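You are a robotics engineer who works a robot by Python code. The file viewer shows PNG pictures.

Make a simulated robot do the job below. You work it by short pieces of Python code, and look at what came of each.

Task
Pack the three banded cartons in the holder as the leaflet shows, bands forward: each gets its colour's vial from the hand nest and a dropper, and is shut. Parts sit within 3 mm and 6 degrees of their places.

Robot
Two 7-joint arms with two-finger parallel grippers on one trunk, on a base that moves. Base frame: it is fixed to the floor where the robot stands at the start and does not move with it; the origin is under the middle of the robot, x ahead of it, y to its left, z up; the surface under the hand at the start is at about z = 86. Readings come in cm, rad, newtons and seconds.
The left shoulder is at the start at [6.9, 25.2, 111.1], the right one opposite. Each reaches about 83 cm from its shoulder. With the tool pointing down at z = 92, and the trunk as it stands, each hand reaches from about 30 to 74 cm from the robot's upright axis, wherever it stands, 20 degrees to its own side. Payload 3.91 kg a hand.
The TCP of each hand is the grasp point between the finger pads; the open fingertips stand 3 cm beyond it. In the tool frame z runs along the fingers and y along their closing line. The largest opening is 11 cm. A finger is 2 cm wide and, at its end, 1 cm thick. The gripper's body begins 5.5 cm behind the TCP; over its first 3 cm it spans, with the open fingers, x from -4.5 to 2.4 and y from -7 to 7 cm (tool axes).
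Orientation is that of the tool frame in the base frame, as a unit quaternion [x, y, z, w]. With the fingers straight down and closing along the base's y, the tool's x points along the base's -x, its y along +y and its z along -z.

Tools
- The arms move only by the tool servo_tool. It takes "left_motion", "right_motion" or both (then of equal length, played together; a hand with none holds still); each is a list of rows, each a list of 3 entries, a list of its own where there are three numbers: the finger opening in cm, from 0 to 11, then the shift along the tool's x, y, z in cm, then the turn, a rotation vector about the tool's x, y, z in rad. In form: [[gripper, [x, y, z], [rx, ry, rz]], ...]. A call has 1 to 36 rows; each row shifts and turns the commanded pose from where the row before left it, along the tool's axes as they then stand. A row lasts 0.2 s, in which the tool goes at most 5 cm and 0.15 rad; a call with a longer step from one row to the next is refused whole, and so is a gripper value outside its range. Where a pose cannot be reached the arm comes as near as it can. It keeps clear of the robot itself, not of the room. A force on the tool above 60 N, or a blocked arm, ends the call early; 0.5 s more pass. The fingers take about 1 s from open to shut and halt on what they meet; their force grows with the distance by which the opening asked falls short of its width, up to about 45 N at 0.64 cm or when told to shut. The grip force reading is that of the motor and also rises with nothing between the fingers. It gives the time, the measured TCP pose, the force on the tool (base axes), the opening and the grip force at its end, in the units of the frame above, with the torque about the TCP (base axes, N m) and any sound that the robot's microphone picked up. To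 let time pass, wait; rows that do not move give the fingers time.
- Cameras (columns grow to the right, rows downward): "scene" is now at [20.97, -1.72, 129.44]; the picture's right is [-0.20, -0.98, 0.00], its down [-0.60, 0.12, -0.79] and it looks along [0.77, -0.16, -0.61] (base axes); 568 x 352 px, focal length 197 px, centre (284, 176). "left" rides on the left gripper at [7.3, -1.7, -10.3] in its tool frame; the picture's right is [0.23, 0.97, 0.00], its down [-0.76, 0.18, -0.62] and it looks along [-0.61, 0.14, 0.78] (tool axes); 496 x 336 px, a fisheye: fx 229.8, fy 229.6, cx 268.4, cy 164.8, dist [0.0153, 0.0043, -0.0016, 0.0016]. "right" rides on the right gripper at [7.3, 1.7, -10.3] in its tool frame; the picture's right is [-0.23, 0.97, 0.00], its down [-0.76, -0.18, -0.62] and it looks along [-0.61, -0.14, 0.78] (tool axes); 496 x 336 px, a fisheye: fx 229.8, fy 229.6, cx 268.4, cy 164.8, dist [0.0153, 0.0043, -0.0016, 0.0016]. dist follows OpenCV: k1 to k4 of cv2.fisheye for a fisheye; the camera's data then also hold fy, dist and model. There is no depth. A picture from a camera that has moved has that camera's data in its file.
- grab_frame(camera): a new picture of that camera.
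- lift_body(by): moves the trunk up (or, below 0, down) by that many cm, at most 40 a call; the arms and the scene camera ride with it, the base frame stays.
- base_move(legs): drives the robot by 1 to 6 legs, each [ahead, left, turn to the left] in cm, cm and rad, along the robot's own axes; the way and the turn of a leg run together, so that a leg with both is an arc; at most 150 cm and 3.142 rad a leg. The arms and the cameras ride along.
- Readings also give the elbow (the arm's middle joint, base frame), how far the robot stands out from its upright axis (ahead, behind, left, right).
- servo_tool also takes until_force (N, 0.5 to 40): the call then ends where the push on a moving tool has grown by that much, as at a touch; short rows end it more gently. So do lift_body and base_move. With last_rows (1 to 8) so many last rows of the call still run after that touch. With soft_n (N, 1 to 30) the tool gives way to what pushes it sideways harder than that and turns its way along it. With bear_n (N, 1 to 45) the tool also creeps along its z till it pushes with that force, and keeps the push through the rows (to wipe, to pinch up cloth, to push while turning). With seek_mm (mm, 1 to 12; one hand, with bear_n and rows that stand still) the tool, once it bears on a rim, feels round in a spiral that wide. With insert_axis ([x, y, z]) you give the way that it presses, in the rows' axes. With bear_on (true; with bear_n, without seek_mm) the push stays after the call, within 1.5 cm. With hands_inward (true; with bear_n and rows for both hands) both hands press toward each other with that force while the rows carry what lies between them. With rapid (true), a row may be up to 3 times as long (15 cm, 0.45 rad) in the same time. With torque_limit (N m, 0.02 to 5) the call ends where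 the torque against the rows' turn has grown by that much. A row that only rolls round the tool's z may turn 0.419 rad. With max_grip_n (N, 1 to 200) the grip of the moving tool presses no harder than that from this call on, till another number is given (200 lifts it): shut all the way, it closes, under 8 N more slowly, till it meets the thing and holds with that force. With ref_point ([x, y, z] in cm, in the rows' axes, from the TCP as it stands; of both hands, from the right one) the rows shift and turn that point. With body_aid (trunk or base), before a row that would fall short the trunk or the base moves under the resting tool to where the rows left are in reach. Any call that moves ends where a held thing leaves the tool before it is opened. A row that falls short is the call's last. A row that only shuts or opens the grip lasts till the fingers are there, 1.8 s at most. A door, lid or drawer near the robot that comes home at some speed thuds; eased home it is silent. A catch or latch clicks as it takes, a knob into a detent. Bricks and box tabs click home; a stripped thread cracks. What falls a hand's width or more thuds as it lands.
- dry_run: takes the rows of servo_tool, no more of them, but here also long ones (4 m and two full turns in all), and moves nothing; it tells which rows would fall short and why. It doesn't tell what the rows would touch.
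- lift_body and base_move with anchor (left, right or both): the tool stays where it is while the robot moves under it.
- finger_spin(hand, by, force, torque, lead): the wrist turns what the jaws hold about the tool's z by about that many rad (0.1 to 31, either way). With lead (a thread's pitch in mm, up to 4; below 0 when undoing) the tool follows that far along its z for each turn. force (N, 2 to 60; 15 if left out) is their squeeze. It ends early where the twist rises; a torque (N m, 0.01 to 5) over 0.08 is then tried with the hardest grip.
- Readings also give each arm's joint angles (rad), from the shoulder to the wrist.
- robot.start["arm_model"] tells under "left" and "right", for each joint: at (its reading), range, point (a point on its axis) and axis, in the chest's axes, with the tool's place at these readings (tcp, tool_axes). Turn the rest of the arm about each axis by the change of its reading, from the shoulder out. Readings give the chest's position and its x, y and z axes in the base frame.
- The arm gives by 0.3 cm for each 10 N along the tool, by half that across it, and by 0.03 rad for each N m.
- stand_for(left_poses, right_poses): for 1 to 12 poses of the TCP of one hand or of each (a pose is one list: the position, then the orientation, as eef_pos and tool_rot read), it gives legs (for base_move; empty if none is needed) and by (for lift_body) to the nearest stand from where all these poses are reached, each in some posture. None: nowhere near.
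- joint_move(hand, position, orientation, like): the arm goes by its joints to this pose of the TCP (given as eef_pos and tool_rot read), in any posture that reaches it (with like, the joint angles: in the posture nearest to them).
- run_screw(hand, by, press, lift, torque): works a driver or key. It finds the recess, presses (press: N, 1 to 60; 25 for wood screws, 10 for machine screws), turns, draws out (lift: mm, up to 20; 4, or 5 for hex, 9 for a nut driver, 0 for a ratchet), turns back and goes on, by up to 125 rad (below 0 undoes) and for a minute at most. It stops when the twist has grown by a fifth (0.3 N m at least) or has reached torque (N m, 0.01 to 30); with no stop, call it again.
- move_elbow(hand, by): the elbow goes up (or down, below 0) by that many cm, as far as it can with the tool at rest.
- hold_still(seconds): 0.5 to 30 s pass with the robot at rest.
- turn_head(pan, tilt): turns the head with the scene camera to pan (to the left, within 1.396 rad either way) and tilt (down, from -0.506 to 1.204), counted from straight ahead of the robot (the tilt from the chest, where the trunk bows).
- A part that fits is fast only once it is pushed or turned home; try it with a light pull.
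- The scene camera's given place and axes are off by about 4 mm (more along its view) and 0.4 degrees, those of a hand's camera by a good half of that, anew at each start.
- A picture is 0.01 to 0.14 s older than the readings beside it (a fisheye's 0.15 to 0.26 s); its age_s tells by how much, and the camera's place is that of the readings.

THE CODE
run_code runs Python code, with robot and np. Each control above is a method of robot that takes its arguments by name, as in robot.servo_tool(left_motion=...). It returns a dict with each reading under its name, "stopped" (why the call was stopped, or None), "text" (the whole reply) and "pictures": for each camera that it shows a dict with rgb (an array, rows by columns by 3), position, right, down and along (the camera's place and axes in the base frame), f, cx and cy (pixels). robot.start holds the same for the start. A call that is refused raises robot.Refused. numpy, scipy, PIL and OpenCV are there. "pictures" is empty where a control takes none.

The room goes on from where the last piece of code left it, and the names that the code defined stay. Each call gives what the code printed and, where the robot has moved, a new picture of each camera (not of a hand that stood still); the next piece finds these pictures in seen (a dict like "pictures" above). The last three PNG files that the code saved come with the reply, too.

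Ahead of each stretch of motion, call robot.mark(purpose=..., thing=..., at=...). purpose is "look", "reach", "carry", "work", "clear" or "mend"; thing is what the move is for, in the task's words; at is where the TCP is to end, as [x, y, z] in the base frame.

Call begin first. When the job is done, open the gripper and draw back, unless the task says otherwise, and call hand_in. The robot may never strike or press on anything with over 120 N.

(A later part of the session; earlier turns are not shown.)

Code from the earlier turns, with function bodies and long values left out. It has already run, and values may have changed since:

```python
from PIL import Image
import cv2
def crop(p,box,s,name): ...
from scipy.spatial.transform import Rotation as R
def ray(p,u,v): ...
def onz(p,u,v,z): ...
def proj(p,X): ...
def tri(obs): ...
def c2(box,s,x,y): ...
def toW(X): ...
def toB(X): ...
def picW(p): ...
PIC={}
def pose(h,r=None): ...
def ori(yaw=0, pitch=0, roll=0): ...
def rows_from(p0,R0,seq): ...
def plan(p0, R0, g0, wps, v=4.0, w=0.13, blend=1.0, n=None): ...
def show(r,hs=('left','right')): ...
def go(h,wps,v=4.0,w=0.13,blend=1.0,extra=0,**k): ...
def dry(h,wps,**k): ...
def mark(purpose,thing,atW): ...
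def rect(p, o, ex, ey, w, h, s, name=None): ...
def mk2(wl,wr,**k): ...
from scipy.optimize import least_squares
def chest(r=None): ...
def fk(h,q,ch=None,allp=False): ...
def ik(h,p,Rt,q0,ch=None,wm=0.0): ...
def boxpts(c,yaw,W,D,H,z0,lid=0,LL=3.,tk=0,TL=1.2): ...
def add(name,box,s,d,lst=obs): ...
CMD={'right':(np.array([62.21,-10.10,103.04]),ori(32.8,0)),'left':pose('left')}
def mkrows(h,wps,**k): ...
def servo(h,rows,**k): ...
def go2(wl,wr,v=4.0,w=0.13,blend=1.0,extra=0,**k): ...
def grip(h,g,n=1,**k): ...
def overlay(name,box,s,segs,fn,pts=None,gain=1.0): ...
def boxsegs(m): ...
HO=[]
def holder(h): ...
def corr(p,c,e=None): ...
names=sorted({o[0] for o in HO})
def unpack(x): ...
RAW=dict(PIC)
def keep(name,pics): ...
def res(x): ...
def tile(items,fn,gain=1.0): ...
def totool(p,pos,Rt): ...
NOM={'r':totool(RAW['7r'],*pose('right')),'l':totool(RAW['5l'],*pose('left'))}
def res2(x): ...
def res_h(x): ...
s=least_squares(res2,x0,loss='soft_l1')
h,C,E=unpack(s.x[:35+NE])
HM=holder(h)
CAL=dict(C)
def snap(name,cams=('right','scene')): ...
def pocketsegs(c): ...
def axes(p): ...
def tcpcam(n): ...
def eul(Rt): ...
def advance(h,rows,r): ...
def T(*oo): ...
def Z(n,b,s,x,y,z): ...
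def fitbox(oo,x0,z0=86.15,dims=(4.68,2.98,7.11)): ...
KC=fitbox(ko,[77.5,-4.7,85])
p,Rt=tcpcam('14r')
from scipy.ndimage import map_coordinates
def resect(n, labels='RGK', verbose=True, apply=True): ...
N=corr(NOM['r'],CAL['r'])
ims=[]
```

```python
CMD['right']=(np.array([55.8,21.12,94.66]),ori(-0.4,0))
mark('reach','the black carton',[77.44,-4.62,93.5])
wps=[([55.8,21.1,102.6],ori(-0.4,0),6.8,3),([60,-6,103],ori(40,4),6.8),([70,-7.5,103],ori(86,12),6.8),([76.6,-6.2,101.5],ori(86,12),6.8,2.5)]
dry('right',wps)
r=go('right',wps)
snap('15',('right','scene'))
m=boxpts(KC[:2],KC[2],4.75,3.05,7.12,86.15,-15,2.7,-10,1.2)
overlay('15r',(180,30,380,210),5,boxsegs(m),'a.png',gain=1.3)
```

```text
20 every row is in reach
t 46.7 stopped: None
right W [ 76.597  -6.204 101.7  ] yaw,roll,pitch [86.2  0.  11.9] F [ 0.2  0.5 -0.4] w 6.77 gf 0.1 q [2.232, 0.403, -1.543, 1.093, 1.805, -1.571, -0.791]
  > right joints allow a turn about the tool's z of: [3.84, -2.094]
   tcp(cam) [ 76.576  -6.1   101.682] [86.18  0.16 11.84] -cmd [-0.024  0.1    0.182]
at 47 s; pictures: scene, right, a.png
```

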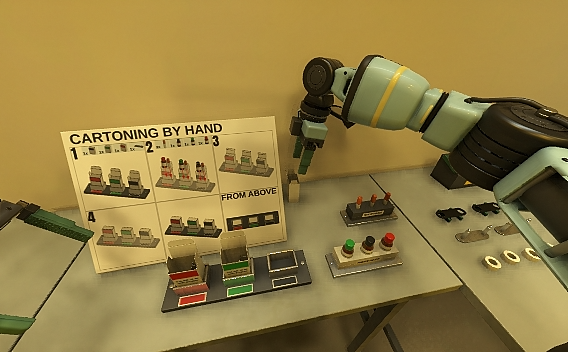

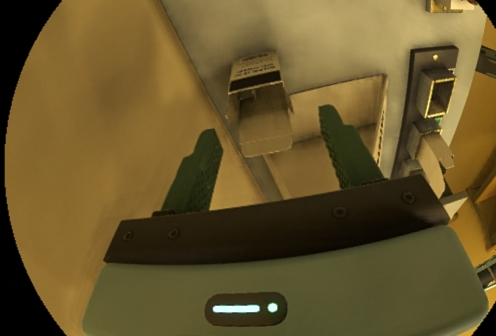

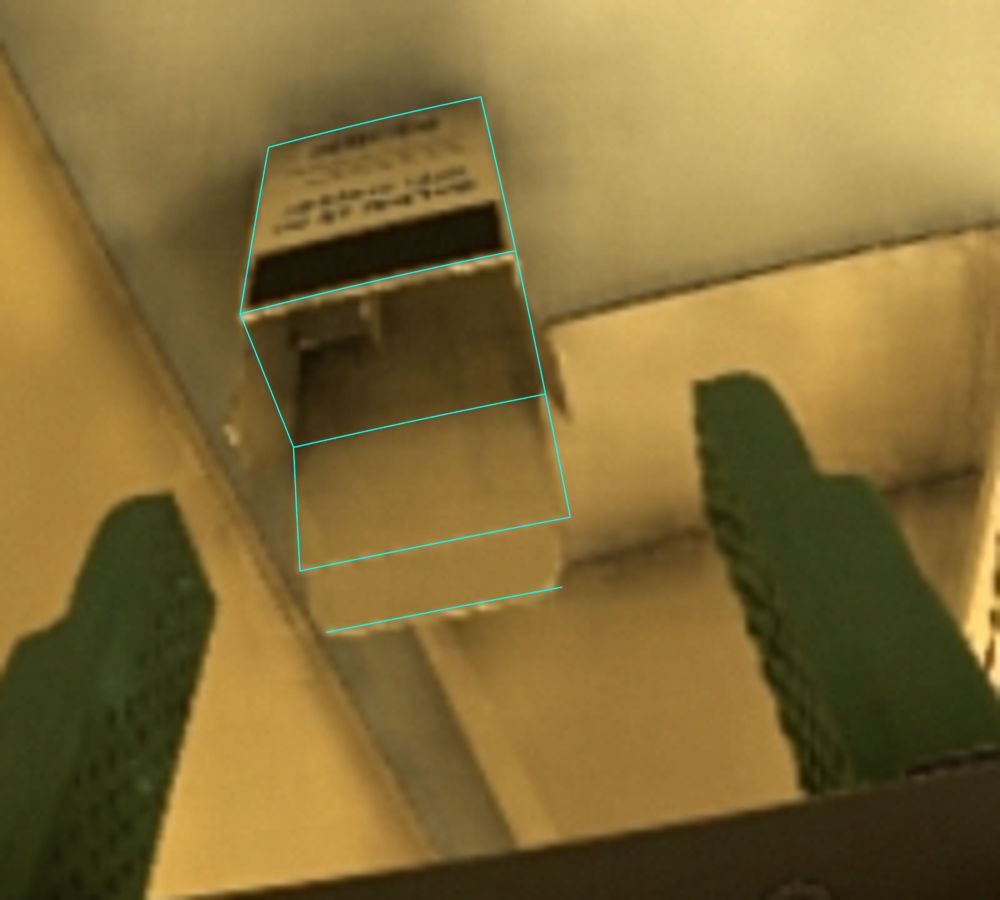

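```python
r=go('right',[([77.4,-5.7,99],ori(86.1,12),6.8),([77.42,-4.68,93.5],ori(86.1,12),6.6)],v=2.2,until_force=6)
if not r['stopped']:
    r=grip('right',0,max_grip_n=6)
snap('16',('right',))
p,Rt=tcpcam('16r')
m=boxpts(KC[:2],KC[2],4.75,3.05,7.12,86.15,-15,2.7,-10,1.2)
overlay('16r',(180,30,380,210),5,boxsegs(m),'a.png',gain=1.3)
```

```text
t 50.3 stopped: None
right W [77.469 -4.921 93.8  ] yaw,roll,pitch [86.1  0.2 11.7] F [-0.4 -0.1 -0.2] w 6.58 gf 0.0 q [2.117, 0.372, -1.587, 1.072, 1.751, -1.443, -0.805]
  > right joints allow a turn about the tool's z of: [3.84, -2.094]
   tcp(cam) [77.519 -4.777 93.767] [86.05  0.1  11.93] -cmd [ 0.099 -0.097  0.267]
t 51.9 stopped: None
right W [77.469 -4.921 93.8  ] yaw,roll,pitch [86.1  0.2 11.7] F [-0.4  0.5 -0.3] w 4.79 gf 4.3 q [2.117, 0.372, -1.587, 1.072, 1.749, -1.443, -0.805]
  > right joints allow a turn about the tool's z of: [3.84, -2.094]
   tcp(cam) [77.521 -4.777 93.758] [86.05  0.1  11.93] -cmd [ 0.101 -0.097  0.258]
at 52 s; pictures: scene, right, a.png
```

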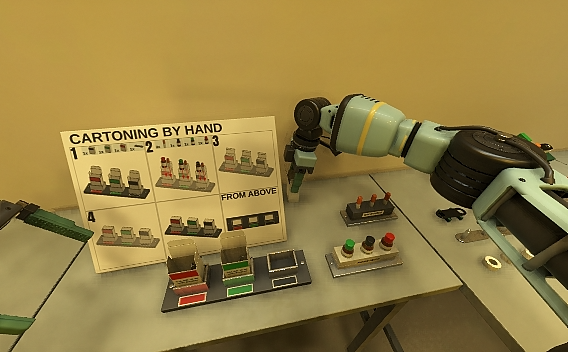

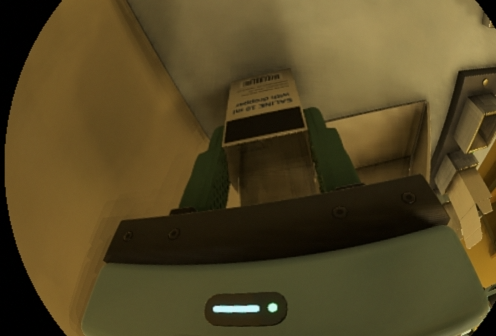

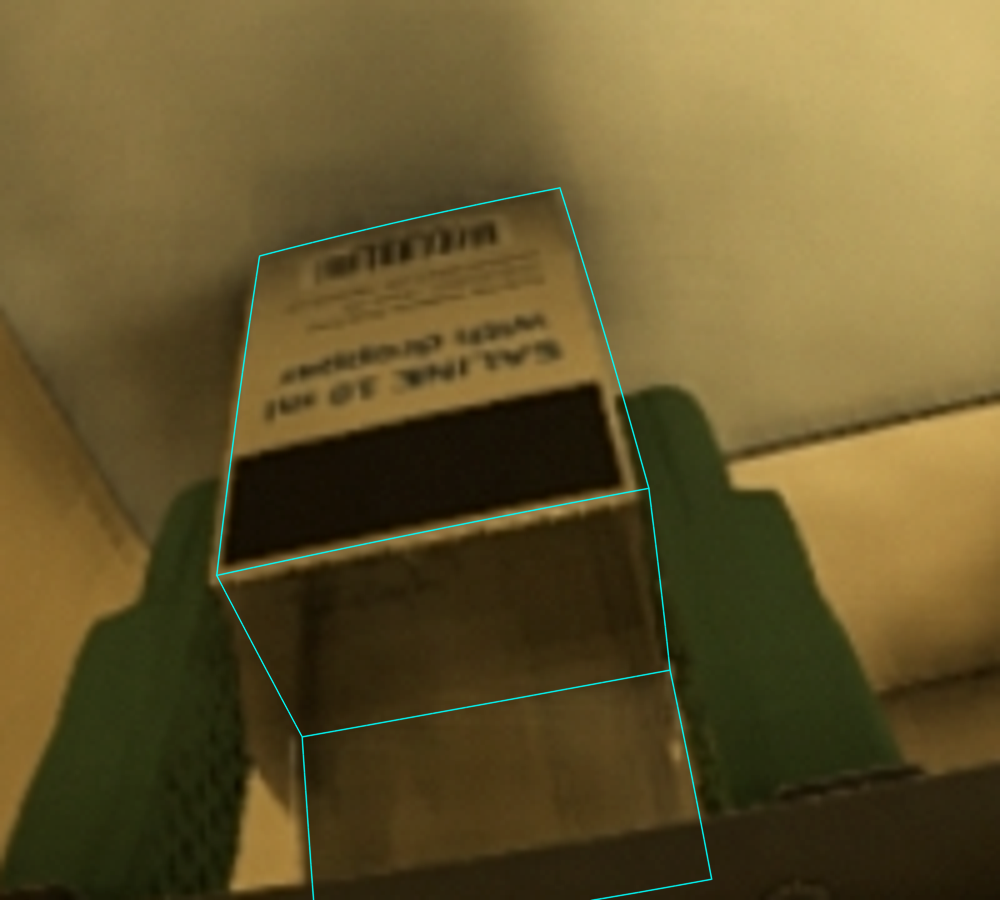

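```python
mark('carry','the black carton',[55.12,3.0,94.85])
wps=[([76.3,-6.2,97.5],ori(86,12),0,2.5),([68,-7.8,100],ori(66,12),0),([60,-3.5,100.3],ori(22,12),0),([55.2,3.05,99.8],ori(-0.4,12),0),([55.2,3.08,98.3],ori(-0.4,12),0,1.5)]
dry('right',wps)
r=go('right',wps)
snap('17',('right','left'))
tp,Rt=resect('17r','KG')
p,Rt0=tcpcam('16r');c0=np.r_[KC[:2],86.15]+0.03*np.array([0.07,1,0]);ch=Rt0.inv().apply(c0-p);ch[1]=0
c=tp+Rt.apply(ch);print(ch,c,HM['K'])
m=boxpts(c[:2],eul(Rt)[0],4.75,3.05,7.12,c[2],-15,2.7,-10,1.2)
overlay('17r',(160,10,420,190),5,boxsegs(m)+pocketsegs('G')+pocketsegs('K'),'a.png',gain=1.3)
```

```text
16 every row is in reach
t 55.3 stopped: None
right W [55.144  3.087 98.66 ] yaw,roll,pitch [-0.2 -0.  12.1] F [-0.3 -0.1  0.1] w 4.79 gf 4.9 q [2.403, 0.412, -1.688, 2.07, 1.623, -1.461, 1.658]
  > right joints allow a turn about the tool's z of: [1.396, -4.538]
   tcp(cam) [55.165  2.933 98.54 ] [-0.17 -0.09 12.28] -cmd [-0.035 -0.147  0.24 ]
17r n 64 rms 0.2 e [ 0.062  0.026  0.378  0.002 -0.022  0.125] TCP [55.233  2.98  98.921] [-0.05 -0.09 12.3 ]
[1.104 0.    7.543] [55.761  2.968 91.317] [55.593  2.993 87.17 ]
at 55 s; pictures: scene, right, a.png
```

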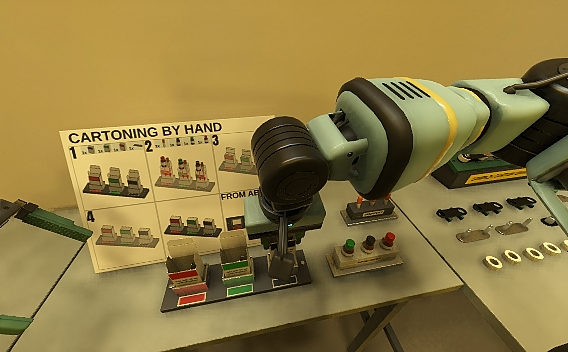

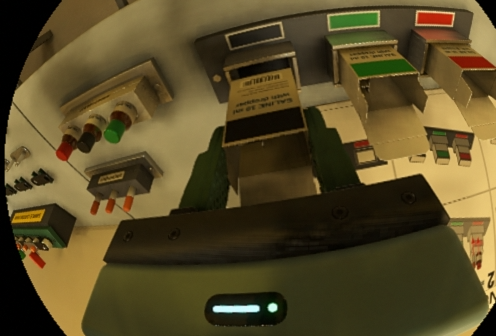

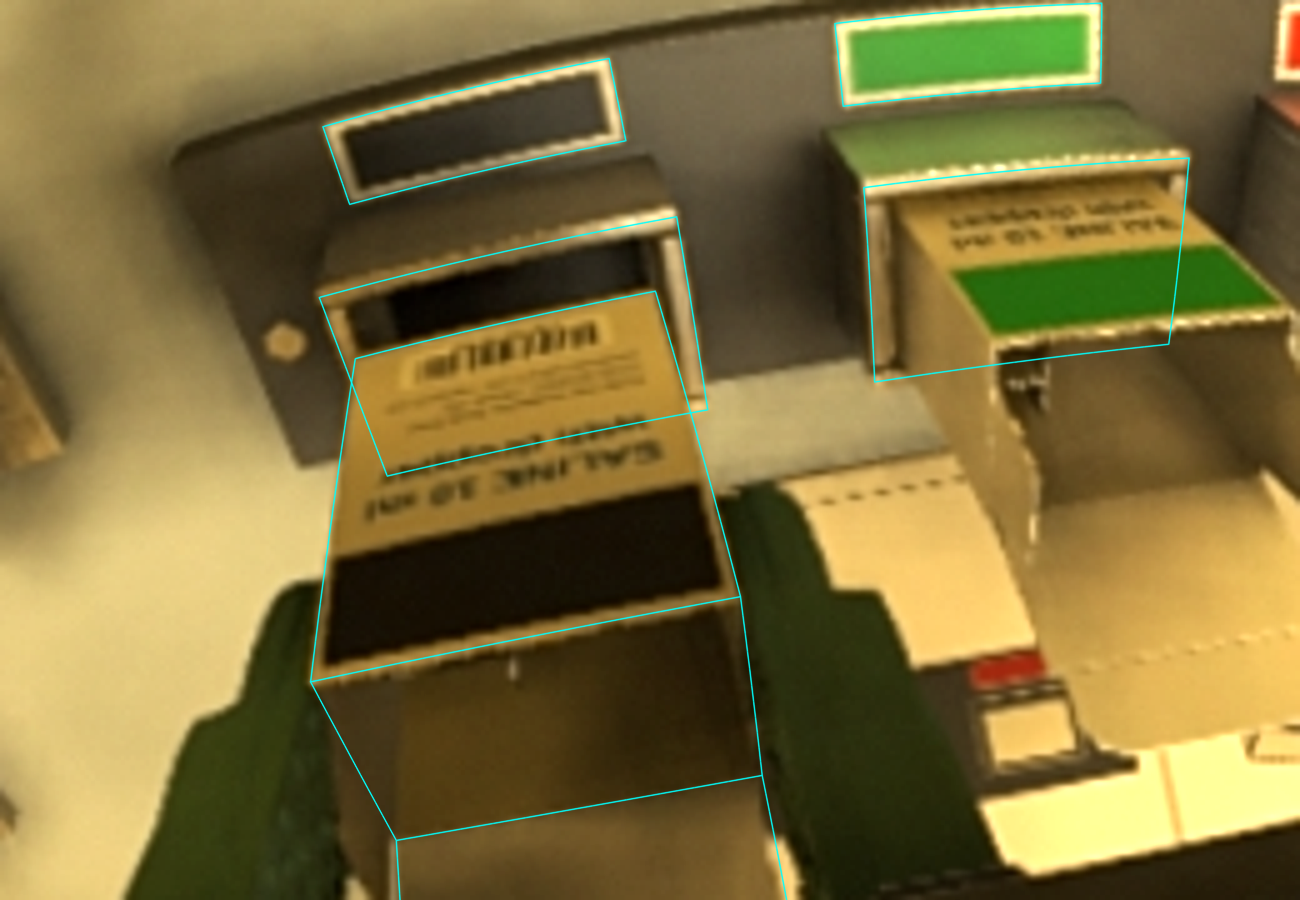

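```python
r=go('right',[([55.06,3.1,97.5],ori(-0.6,11.8),0,1.2),([55.06,3.1,94.3],ori(-0.6,11.8),0,0.7)],blend=0.6,until_force=3)
snap('18',('right',))
tp,Rt=resect('18r','KG');print(tp+Rt.apply(ch),HM['K'])
if (tp+Rt.apply(ch))[2]<87.7:
    mark('clear','the black carton',[55.1,3.1,102])
    r=grip('right',6.6)
snap('19',('right','left','scene'))
tile([('19r',(20,20,200,230),6)],'a.png',1.3)
tile([('5r',(85,30,225,120),8)],'b.png',1.3)
tile([('4r',(190,5,330,90),8)],'c.png',1.0)
```

```text
t 57.6 stopped: stopped in row 6 (right hand): the force on the tool changed by as much as was asked; the commanded pose now lies on the row's line, as far along as the tool got
right W [54.994  2.894 94.92 ] yaw,roll,pitch [-0.5 -0.1 11.6] F [0.2 0.6 0.3] w 4.76 gf 5.1 q [2.342, 0.405, -1.747, 2.087, 1.543, -1.414, 1.696]
  > right joints allow a turn about the tool's z of: [1.222, -4.712]
  > stopped in row 6 (right hand): the force on the tool changed by as much as was asked; the commanded pose now lies on the row's line, as far along as the tool got
   tcp(cam) [55.143  2.916 94.903] [-0.66  0.06 11.83] -cmd [0. 0. 0.]
18r n 64 rms 0.23 e [-0.122  0.01   0.109 -0.026  0.059  0.234] TCP [55.02   2.959 95.003] [-0.43  0.03 11.77]
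[55.477  2.96  87.394] [55.593  2.993 87.17 ]
t 58.6 stopped: None
right W [54.984  2.891 94.93 ] yaw,roll,pitch [-0.5 -0.1 11.6] F [ 0.3 -0.1 -0.3] w 6.58 gf 0.0 q [2.342, 0.405, -1.747, 2.087, 1.543, -1.414, 1.696]
  > right joints allow a turn about the tool's z of: [1.222, -4.712]
   tcp(cam) [55.142  2.917 94.911] [-0.66  0.07 11.82] -cmd [-0.001  0.001  0.009]
at 59 s; pictures: scene, right, a.png, b.png, c.png
```

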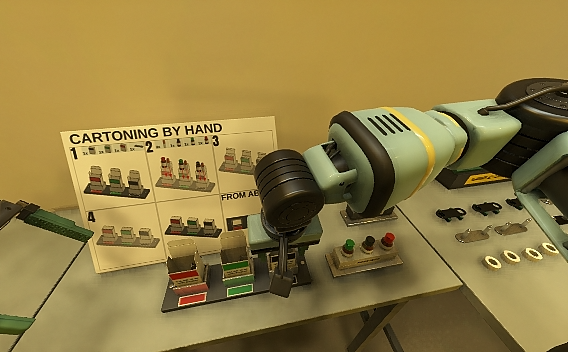

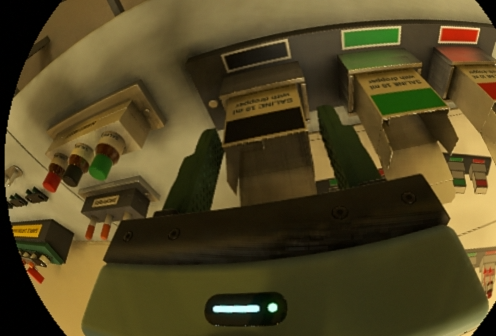

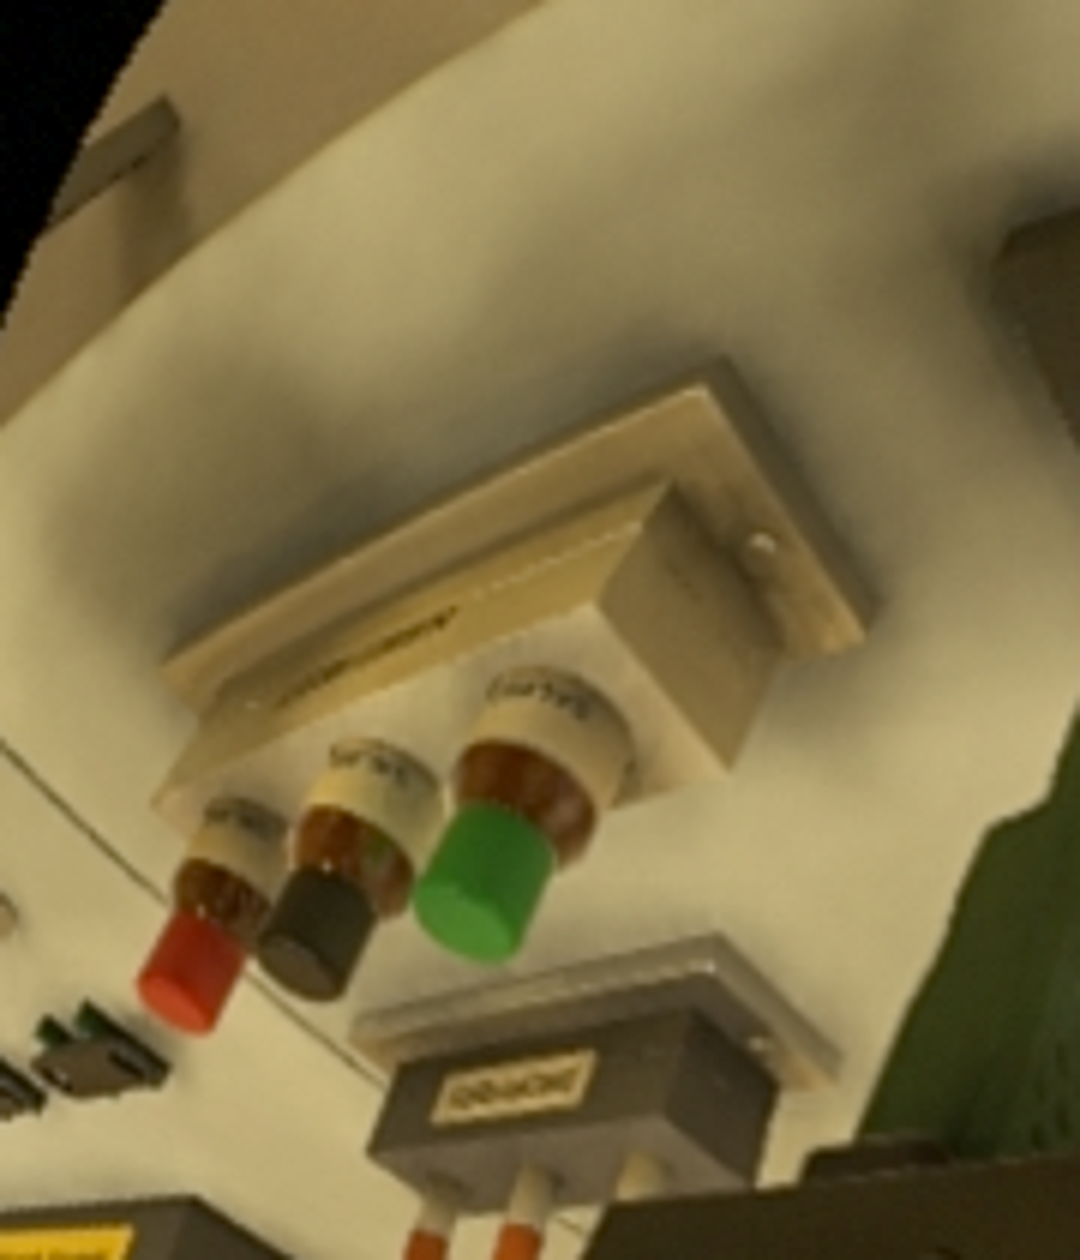

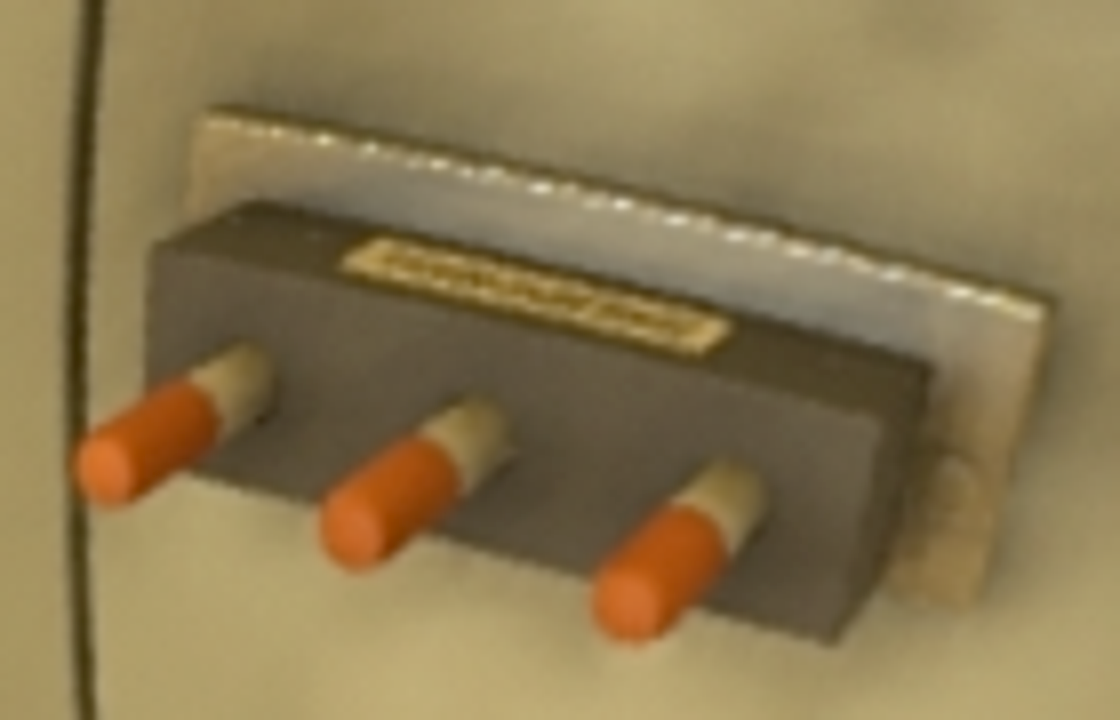

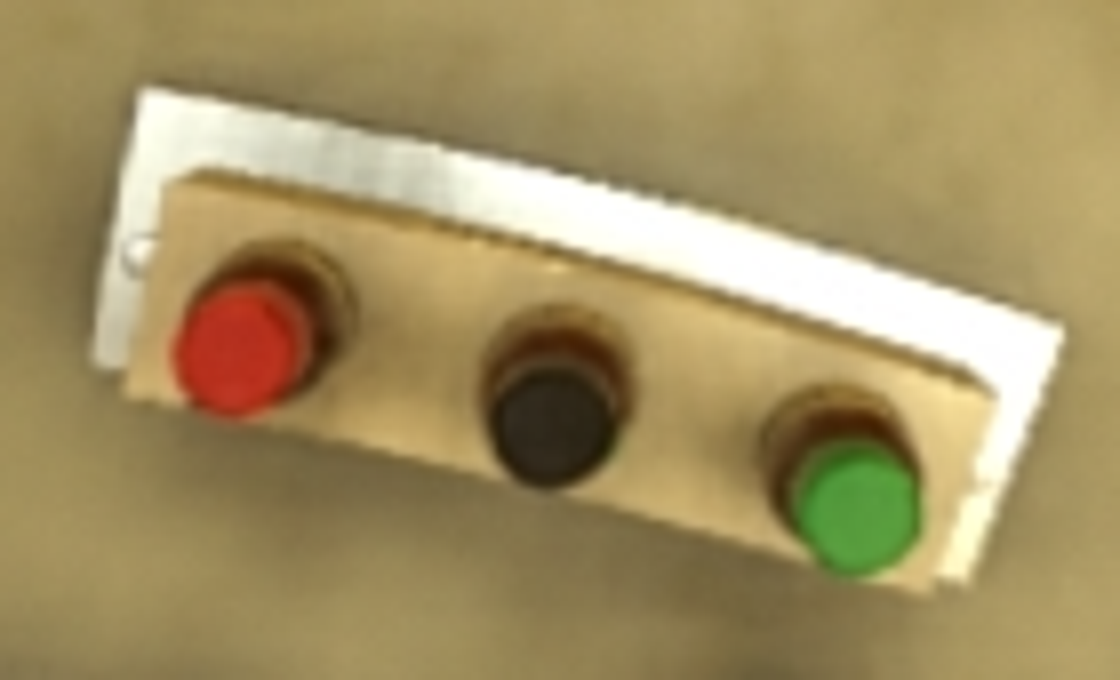

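```python
def edgedata(n,labels):
    p=PIC[n];img=p['rgb'].astype(float).min(2);data=[]
    for c in labels:
        ks=[c+'l'+k for k in('FL','FR','BR','BL')];cs=[HM[k] for k in ks];cen=np.mean(cs,0)
        for i,(a,b) in enumerate(zip(cs,cs[1:]+cs[:1])):
            t=(b-a)/np.linalg.norm(b-a);nn=np.array([-t[1],t[0],0]);nn*=np.sign((cen-a)@nn);Ln=np.linalg.norm(b-a)
            for s_ in np.arange(0.45,Ln-0.4,0.35):
                X=a+t*s_+nn*0.1;o=np.linspace(-0.36,0.36,37);uv=proj(p,X+o[:,None]*nn)
                if uv.min()<2 or uv[:,0].max()>493 or uv[:,1].max()>333: continue
                v=map_coordinates(img,[uv[:,1],uv[:,0]],order=1);lo=max(v[:4].mean(),v[-4:].mean())
                if v.max()-lo<20: continue
                w_=np.clip(v-(lo+v.max())/2,0,None);oc=(w_@o)/w_.sum()
                u0=proj(p,X+oc*nn)[0];tt=proj(p,X+oc*nn+0.1*t)[0]-u0;tt/=np.linalg.norm(tt)
                data.append((ks[i],ks[(i+1)%4],s_/Ln,nn,u0,np.array([-tt[1],tt[0]])))
    return data
ED={n:edgedata(n,l) for n,l in {'4r':'RGK','5r':'RGK','6r':'KG','8r':'RGK','9r':'RGK','13r':'RGK','14r':'RGK','17r':'KG','18r':'KG'}.items()}
names=sorted(set(names)|set(ED));NE=6*len(names)
def res_h(x):
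    h,C,E=unpack(x);m=holder(h);out=[]
    for n in names:
        p=corr(RAW[n],C[n[-1]],E[n]);oo=[o for o in HO if o[0]==n]
        if oo: out.append(((proj(p,np.array([m[o[1]] for o in oo]))-np.array([o[2] for o in oo]))/0.6).ravel())
        if n in ED:
            d=ED[n];X=np.array([m[a]+(m[b]-m[a])*t+nn*0.1 for a,b,t,nn,u,nv in d])
            out.append(((proj(p,X)-np.array([q[4] for q in d]))*np.array([q[5] for q in d])).sum(1)/0.3)
    out+= [C['r']/0.2,C['l']/0.2,C['s']/0.4]+[E[n]/np.array([.07]*3+[.1]*3)/(2 if n=='1l' else 1) for n in names]
    # seat heights: the carton stood on the table, then on the plate
    out.append([((h[4]-h[16])-1.15)/0.08])
    return np.concatenate(out)
x0=np.r_[h,C['r'],C['l'],C['s'],np.concatenate([E.get(n,np.zeros(6)) for n in names]),s.x[-16:] if len(s.x)>50 else np.r_[0.95,0.06,3,62.3,-9.64,35.2,4.7,3,7.1,-15,2.7,-10,1.2,62.4,-9.8,35.2]]
sb=least_squares(res2,x0,loss='soft_l1',max_nfev=25);h,C,E=unpack(sb.x[:35+NE]);print(h,C,E,sb.x[35+NE:],np.sqrt(np.mean(sb.fun**2)),sep='\n')
```

```text
[55.611 11.995 -0.478  9.002 87.03  89.797  5.921  3.833 -3.177  5.039  1.627 -0.031 13.616 14.475 -4.116  3.132 85.976]
{'r': array([-0.068, -0.01 ,  0.09 ,  0.097,  0.252, -0.126]), 'l': array([ 0.057,  0.14 , -0.267, -0.009,  0.14 , -0.119]), 's': array([-0.253,  0.083,  0.188,  0.066, -0.094,  0.022])}
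{'13r': array([-0.004, -0.058,  0.048, -0.08 ,  0.002,  0.017]), '14r': array([-0.002,  0.099,  0.02 ,  0.004,  0.   ,  0.053]), '17r': array([ 0.072,  0.042,  0.215,  0.035, -0.065,  0.026]), '18r': array([-0.12 ,  0.024, -0.042, -0.02 ,  0.043,  0.094]), '1l': array([-0.035,  0.039, -0.066,  0.044,  0.084, -0.184]), '4r': array([ 0.019,  0.033, -0.016,  0.018, -0.037,  0.006]), '5l': array([ 0.058,  0.01 , -0.009,  0.001, -0.028,  0.058]), '5r': array([-0.102, -0.008,  0.04 ,  0.028,  0.148, -0.068]), '5s': array([ 0.004,  0.006, -0.005,  0.004, -0.005,  0.004]), '6r': array([-0.019, -0.048, -0.08 , -0.001,  0.043, -0.005]), '8r': array([ 0.011, -0.023, -0.023, -0.053,  0.002,  0.053]), '9r': array([ 0.001, -0.031, -0.005, -0.005,  0.001, -0.042])}
[  0.956   0.094   3.008  62.272  -9.675  35.337   4.705   2.977   7.217 -16.444   2.609 -12.12    1.196  62.376  -9.847  35.292]
0.4602748189511884
at 59 s; pictures: none, as the robot has not moved
```

```python
HM=holder(h);CAL=dict(C);HP=h.copy()
for n in RAW: PIC[n]=corr(RAW[n],CAL[n[-1]],E.get(n))
for n in ('7r','14r','18r','19r'): resect(n,'KG' if n!='14r' else 'RGK')
VI={}
for k,a,b in (('G',(857,515),(462,920)),('K',(551,430),(297,965)),('R',(234,356),(173,1003))):
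    X,e=T(('4r',(190,5),8,*a),('19r',(20,20),6,*b));VI[k]=X;print(k,X,e)
# cap and body size
print('cap dia',np.linalg.norm(Z('4r',(190,5),8,794,515,VI['G'][2])-Z('4r',(190,5),8,920,515,VI['G'][2])))
def cyl(c,r,z0,z1,n=24):
    a=np.linspace(0,2*np.pi,n+1);o=[]
    for z in (z0,z1):
        Pp=np.c_[c[0]+r*np.cos(a),c[1]+r*np.sin(a),np.full(n+1,z)];o+=list(zip(Pp[:-1],Pp[1:]))
    return o
segs=[]
for k in VI: segs+=cyl(VI[k],0.85,VI[k][2],VI[k][2]-1.5)+cyl(VI[k],1.2,89.5,91.0)
overlay('19r',(30,110,140,200),10,segs,'a.png',gain=1.3)
tile([('11r',(75,65,175,125),10)],'b.png',1.3)
tile([('6r',(15,85,145,170),9)],'c.png',1.3)
```

```text
7r n 50 rms 0.15 e [-0.015 -0.032 -0.025 -0.037  0.007 -0.015] TCP [62.475 -9.803 93.503] [35.12 -0.1  -0.27]
14r n 90 rms 0.08 e [-0.001  0.097  0.02   0.009 -0.001  0.049] TCP [55.685 21.038 94.668] [-0.34  0.03  0.  ]
18r n 60 rms 0.07 e [-0.122  0.025 -0.045 -0.016  0.039  0.074] TCP [55.018  2.951 94.852] [-0.59  0.04 11.79]
19r n 60 rms 0.07 e [-0.139  0.013 -0.04  -0.019  0.04   0.068] TCP [54.999  2.938 94.866] [-0.6   0.05 11.78]
G [ 54.42  -11.058  93.488] [array([-0. , -0.1]), array([0.1, 0.1])]
K [ 54.38  -15.504  93.474] [array([-0. , -0.3]), array([0.2, 0.2])]
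R [ 54.333 -20.008  93.501] [array([-0. , -0.1]), array([0.1, 0.1])]
cap dia 1.7872473590491178
at 59 s; pictures: a.png, b.png, c.png
```

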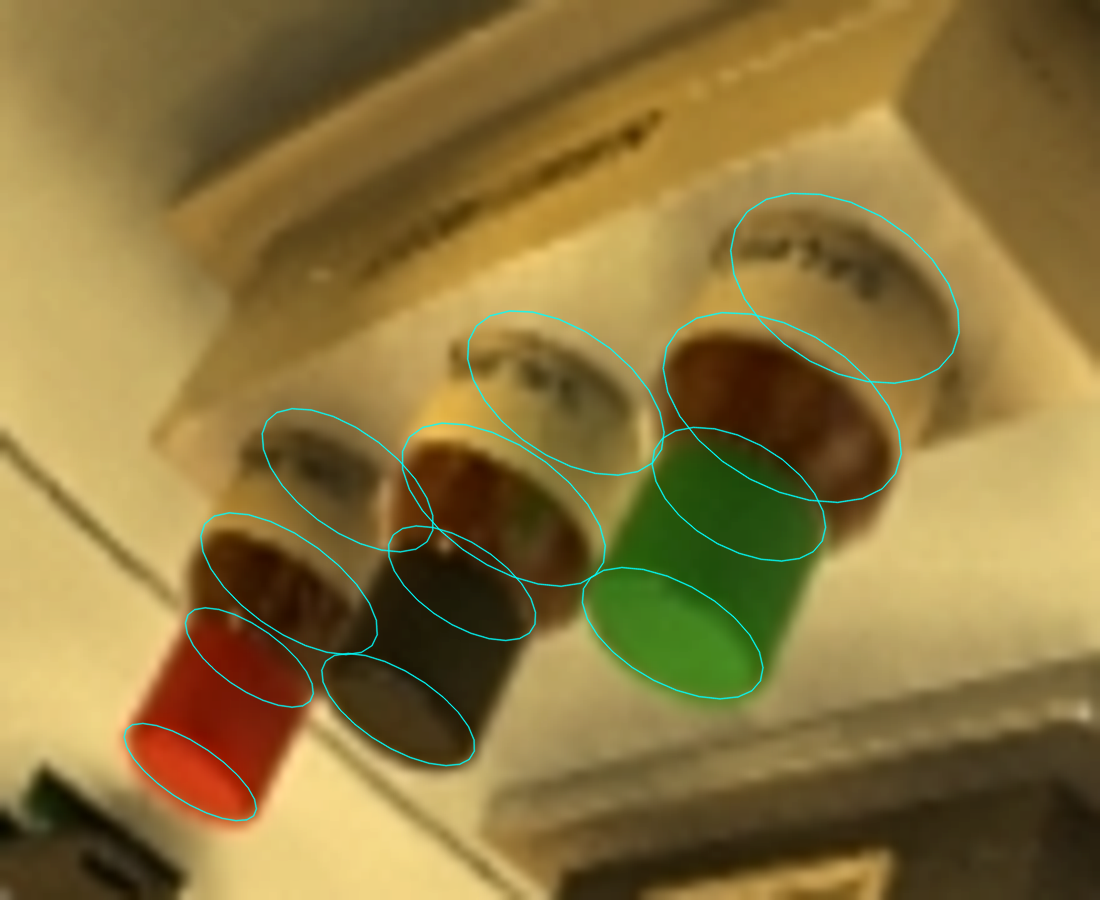

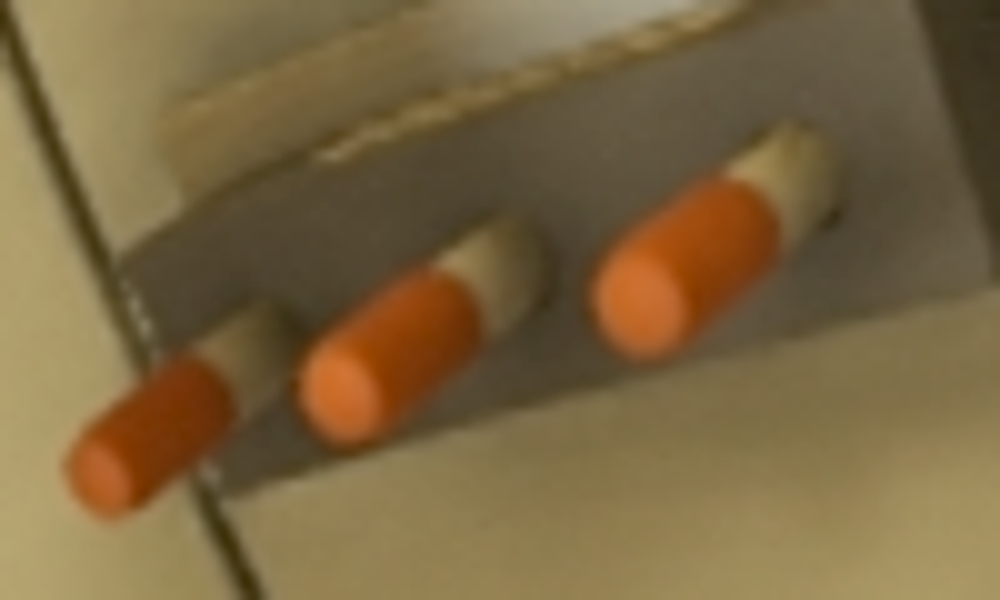

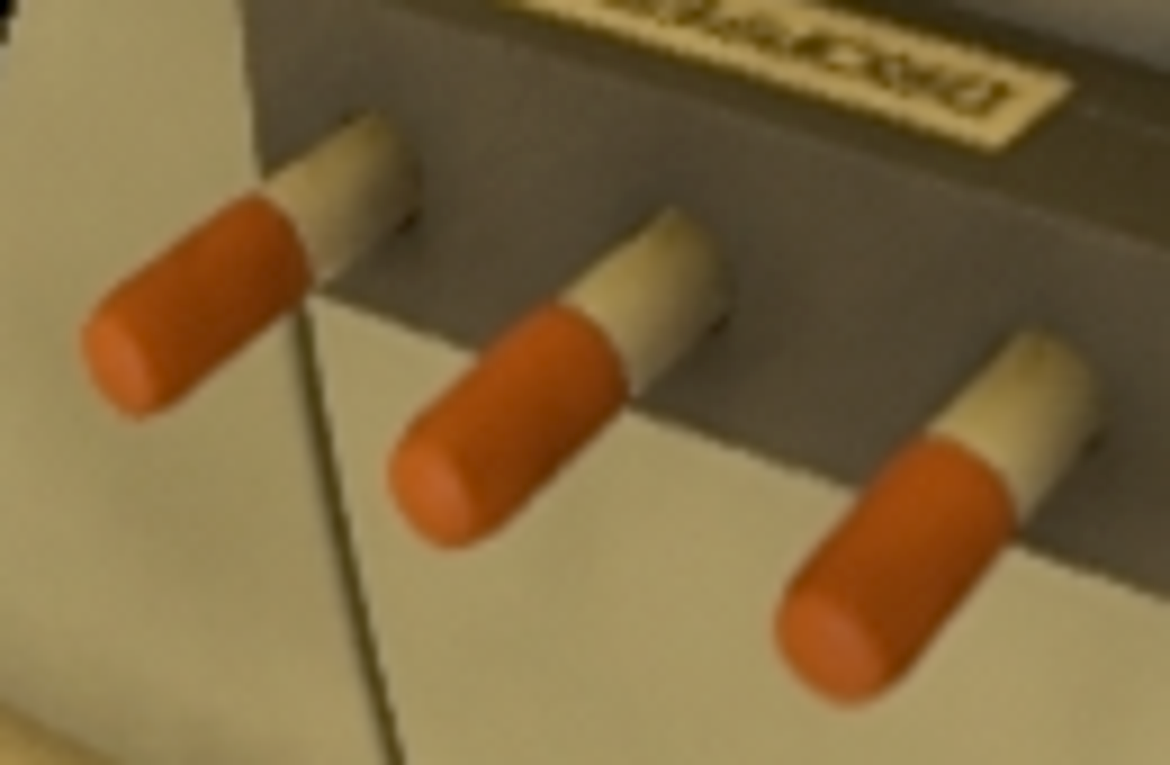

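```python
DR={}
for k,a,b,c in ((1,(630,603),(638,305),(835,648)),(2,(354,530),(340,396),(432,492)),(3,(104,468),(100,476),(116,368))):
    X,e=T(('5r',(85,30),8,*a),('11r',(75,65),10,*b),('6r',(15,85),9,*c));DR[k]=X;print(k,X,e)
segs=[]
for k in DR: segs+=cyl(DR[k],0.55,DR[k][2]-0.2,DR[k][2]-2.2)+cyl(DR[k],0.45,89.9,89.9)
overlay('6r',(15,85,145,170),9,segs,'a.png',gain=1.3)
def flapsegs(c,aL,aR,FL=1.7):
    o=[]
    for sg,a in ((1,aL),(-1,aR)):
        a=np.radians(a);u=np.array([0,-sg*np.sin(a),np.cos(a)]);b=np.array([c[0],c[1]+sg*2.36,94.25])
        pts=[b+[-1.2,0,0],b+[-0.9,0,0]+u*FL,b+[1.0,0,0]+u*FL,b+[1.3,0,0]]
        o+=list(zip(pts,pts[1:]))
    return o
def cbox(k,lid=-16,tk=-12): return boxpts(HM[k][:2],-0.48,4.76,3.05,7.22,87.03,lid,2.8,tk,1.2)
overlay('19r',(330,50,496,200),7,boxsegs(cbox('G'))+flapsegs(HM['G'],0,0),'b.png',gain=1.3)
overlay('19l',(215,60,325,200),8,boxsegs(cbox('R'))+flapsegs(HM['R'],0,0)+boxsegs(cbox('G')),'c.png',gain=1.0)
```

```text
1 [ 66.351 -19.597  93.453] [array([0.2, 0.3]), array([ 0.2, -0.1]), array([-0.7, -0.4])]
2 [ 66.32  -23.617  93.453] [array([0. , 0.2]), array([ 0.1, -0.1]), array([-0.2, -0.2])]
3 [ 66.286 -27.612  93.483] [array([0.5, 0.3]), array([-0.4,  0.4]), array([-0.1, -0.7])]
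at 59 s; pictures: a.png, b.png, c.png
```

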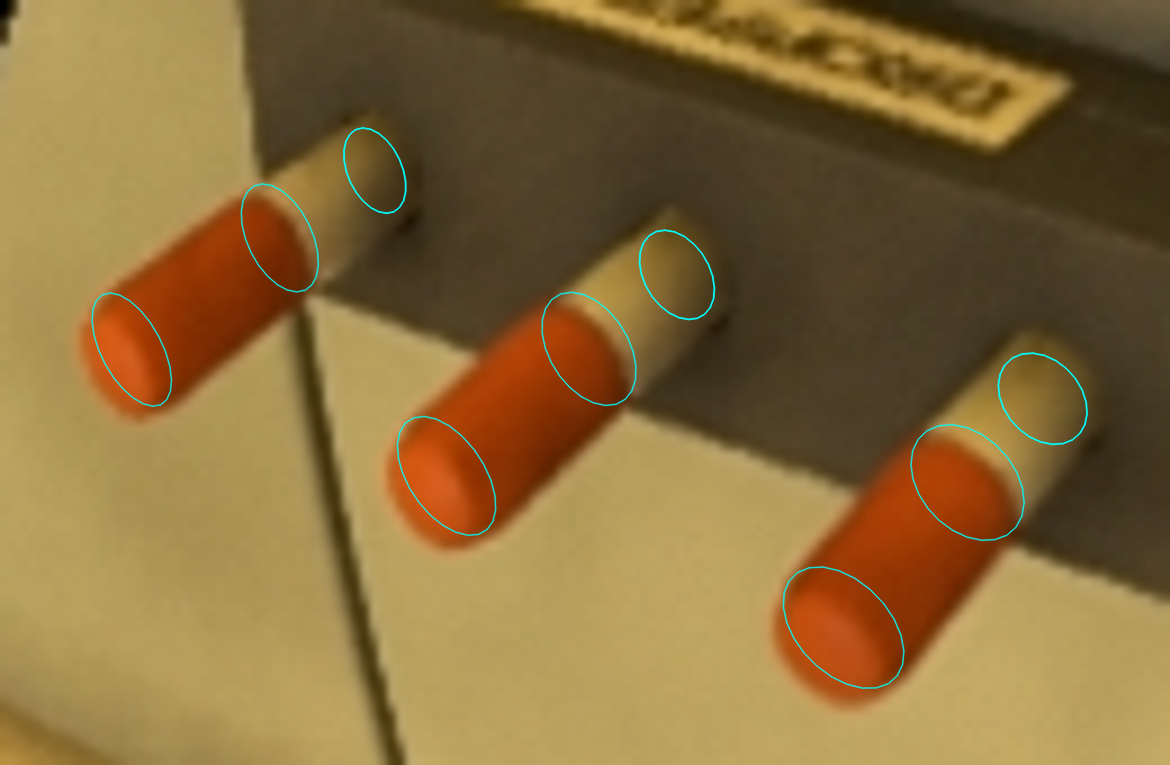

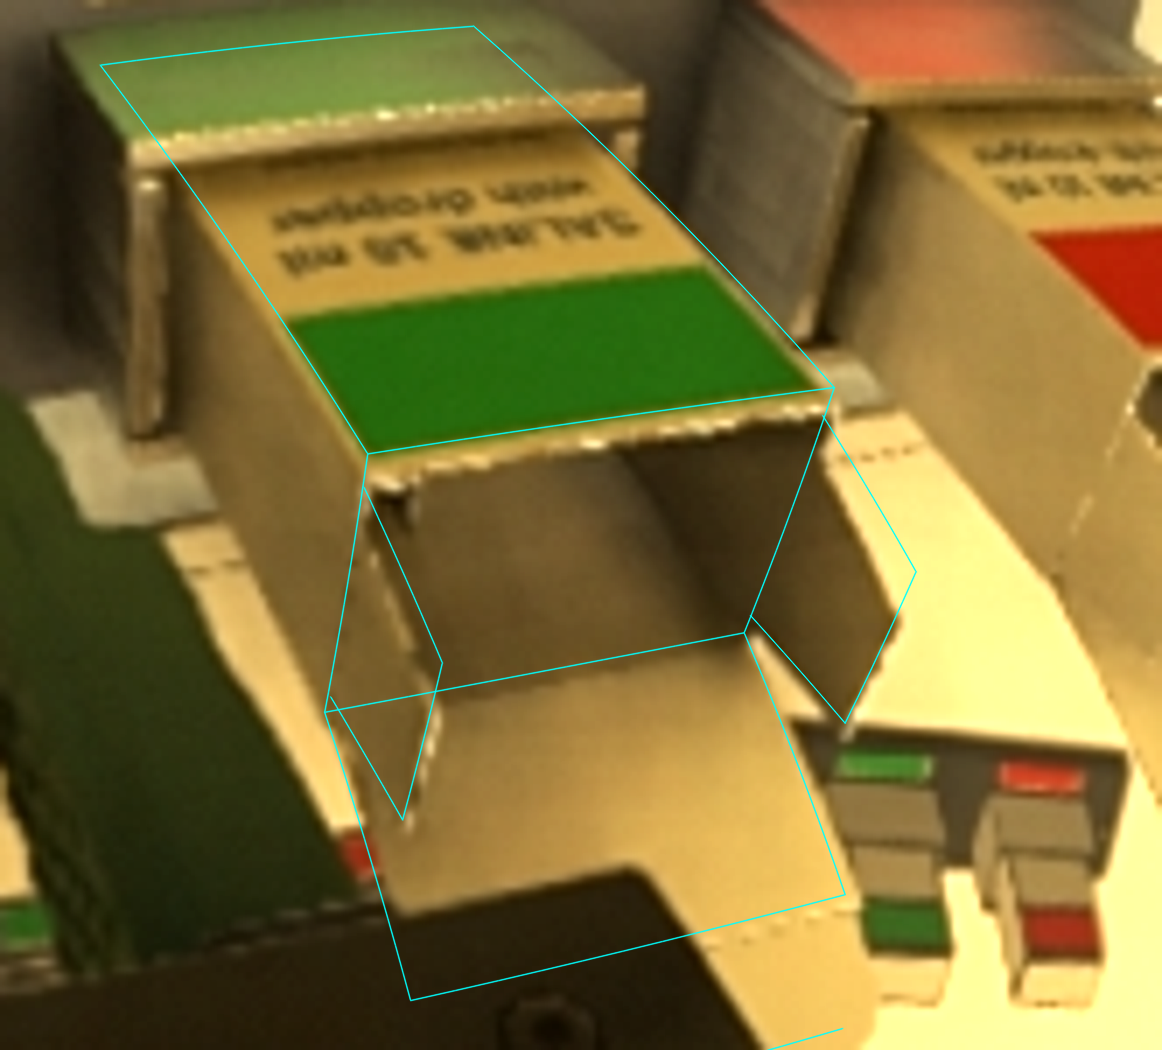

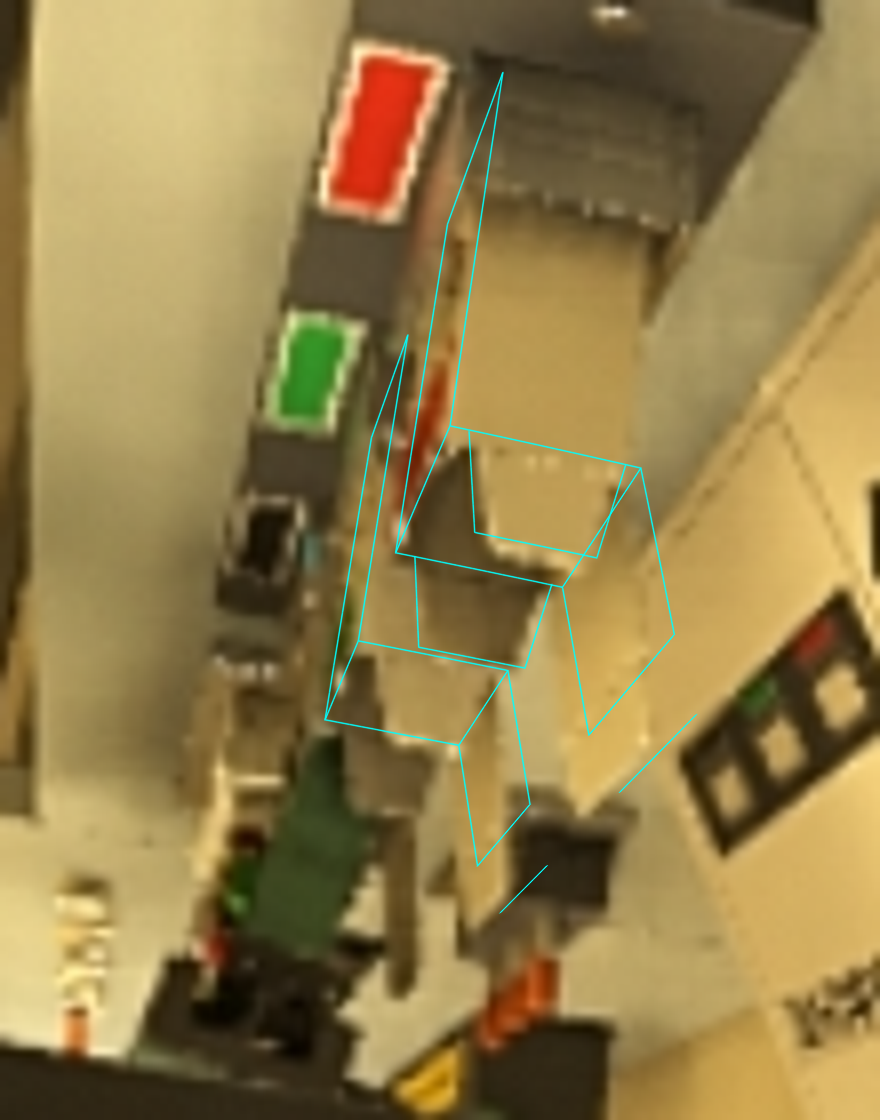

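```python
CMD['right']=(np.array([55.06,3.1,94.8]),ori(-0.6,11.8))
mark('reach','the black vial',[54.38,-15.5,95.8])
wps=[([54.7,3.1,101],ori(-0.6,8),6.6,2.5),([54.45,-4,101],ori(-0.5,3),5.5),([54.45,-15.4,100],ori(-0.5,0),3.3),([54.45,-15.4,97.6],ori(-0.5,0),3.3,2)]
r=go('right',wps)
snap('20',('right',))
resect('20r','KG')
def fingersegs(p,Rt,w):
    o=[]
    for sg in (1,-1):
        pts=[[1,sg*w/2,0],[1,sg*w/2,3],[-1,sg*w/2,3],[-1,sg*w/2,0]]
        pts=[p+Rt.apply(a) for a in pts];o+=list(zip(pts,pts[1:]))
    return o
segs=[]
for k in VI: segs+=cyl(VI[k],0.875,VI[k][2],VI[k][2]-1.5)
overlay('20r',(150,50,400,200),5,segs,'a.png',gain=1.2)
```

```text
t 61.1 stopped: None
right W [ 54.497 -15.377  97.93 ] yaw,roll,pitch [-0.4 -0.2 -0.1] F [0.  0.  0.2] w 4.08 gf 0.0 q [2.37, 0.969, -1.695, 2.169, 1.768, -1.578, 1.204]
  > right joints allow a turn about the tool's z of: [1.745, -4.189]
   tcp(cam) [ 54.557 -15.4    97.861] [-0.45 -0.32  0.1 ] -cmd [0.107 0.    0.261]
20r n 44 rms 0.06 e [-0.056 -0.008 -0.013 -0.011  0.027  0.044] TCP [ 54.497 -15.406  97.845] [-0.4  -0.34  0.07]
at 61 s; pictures: scene, right, a.png
```

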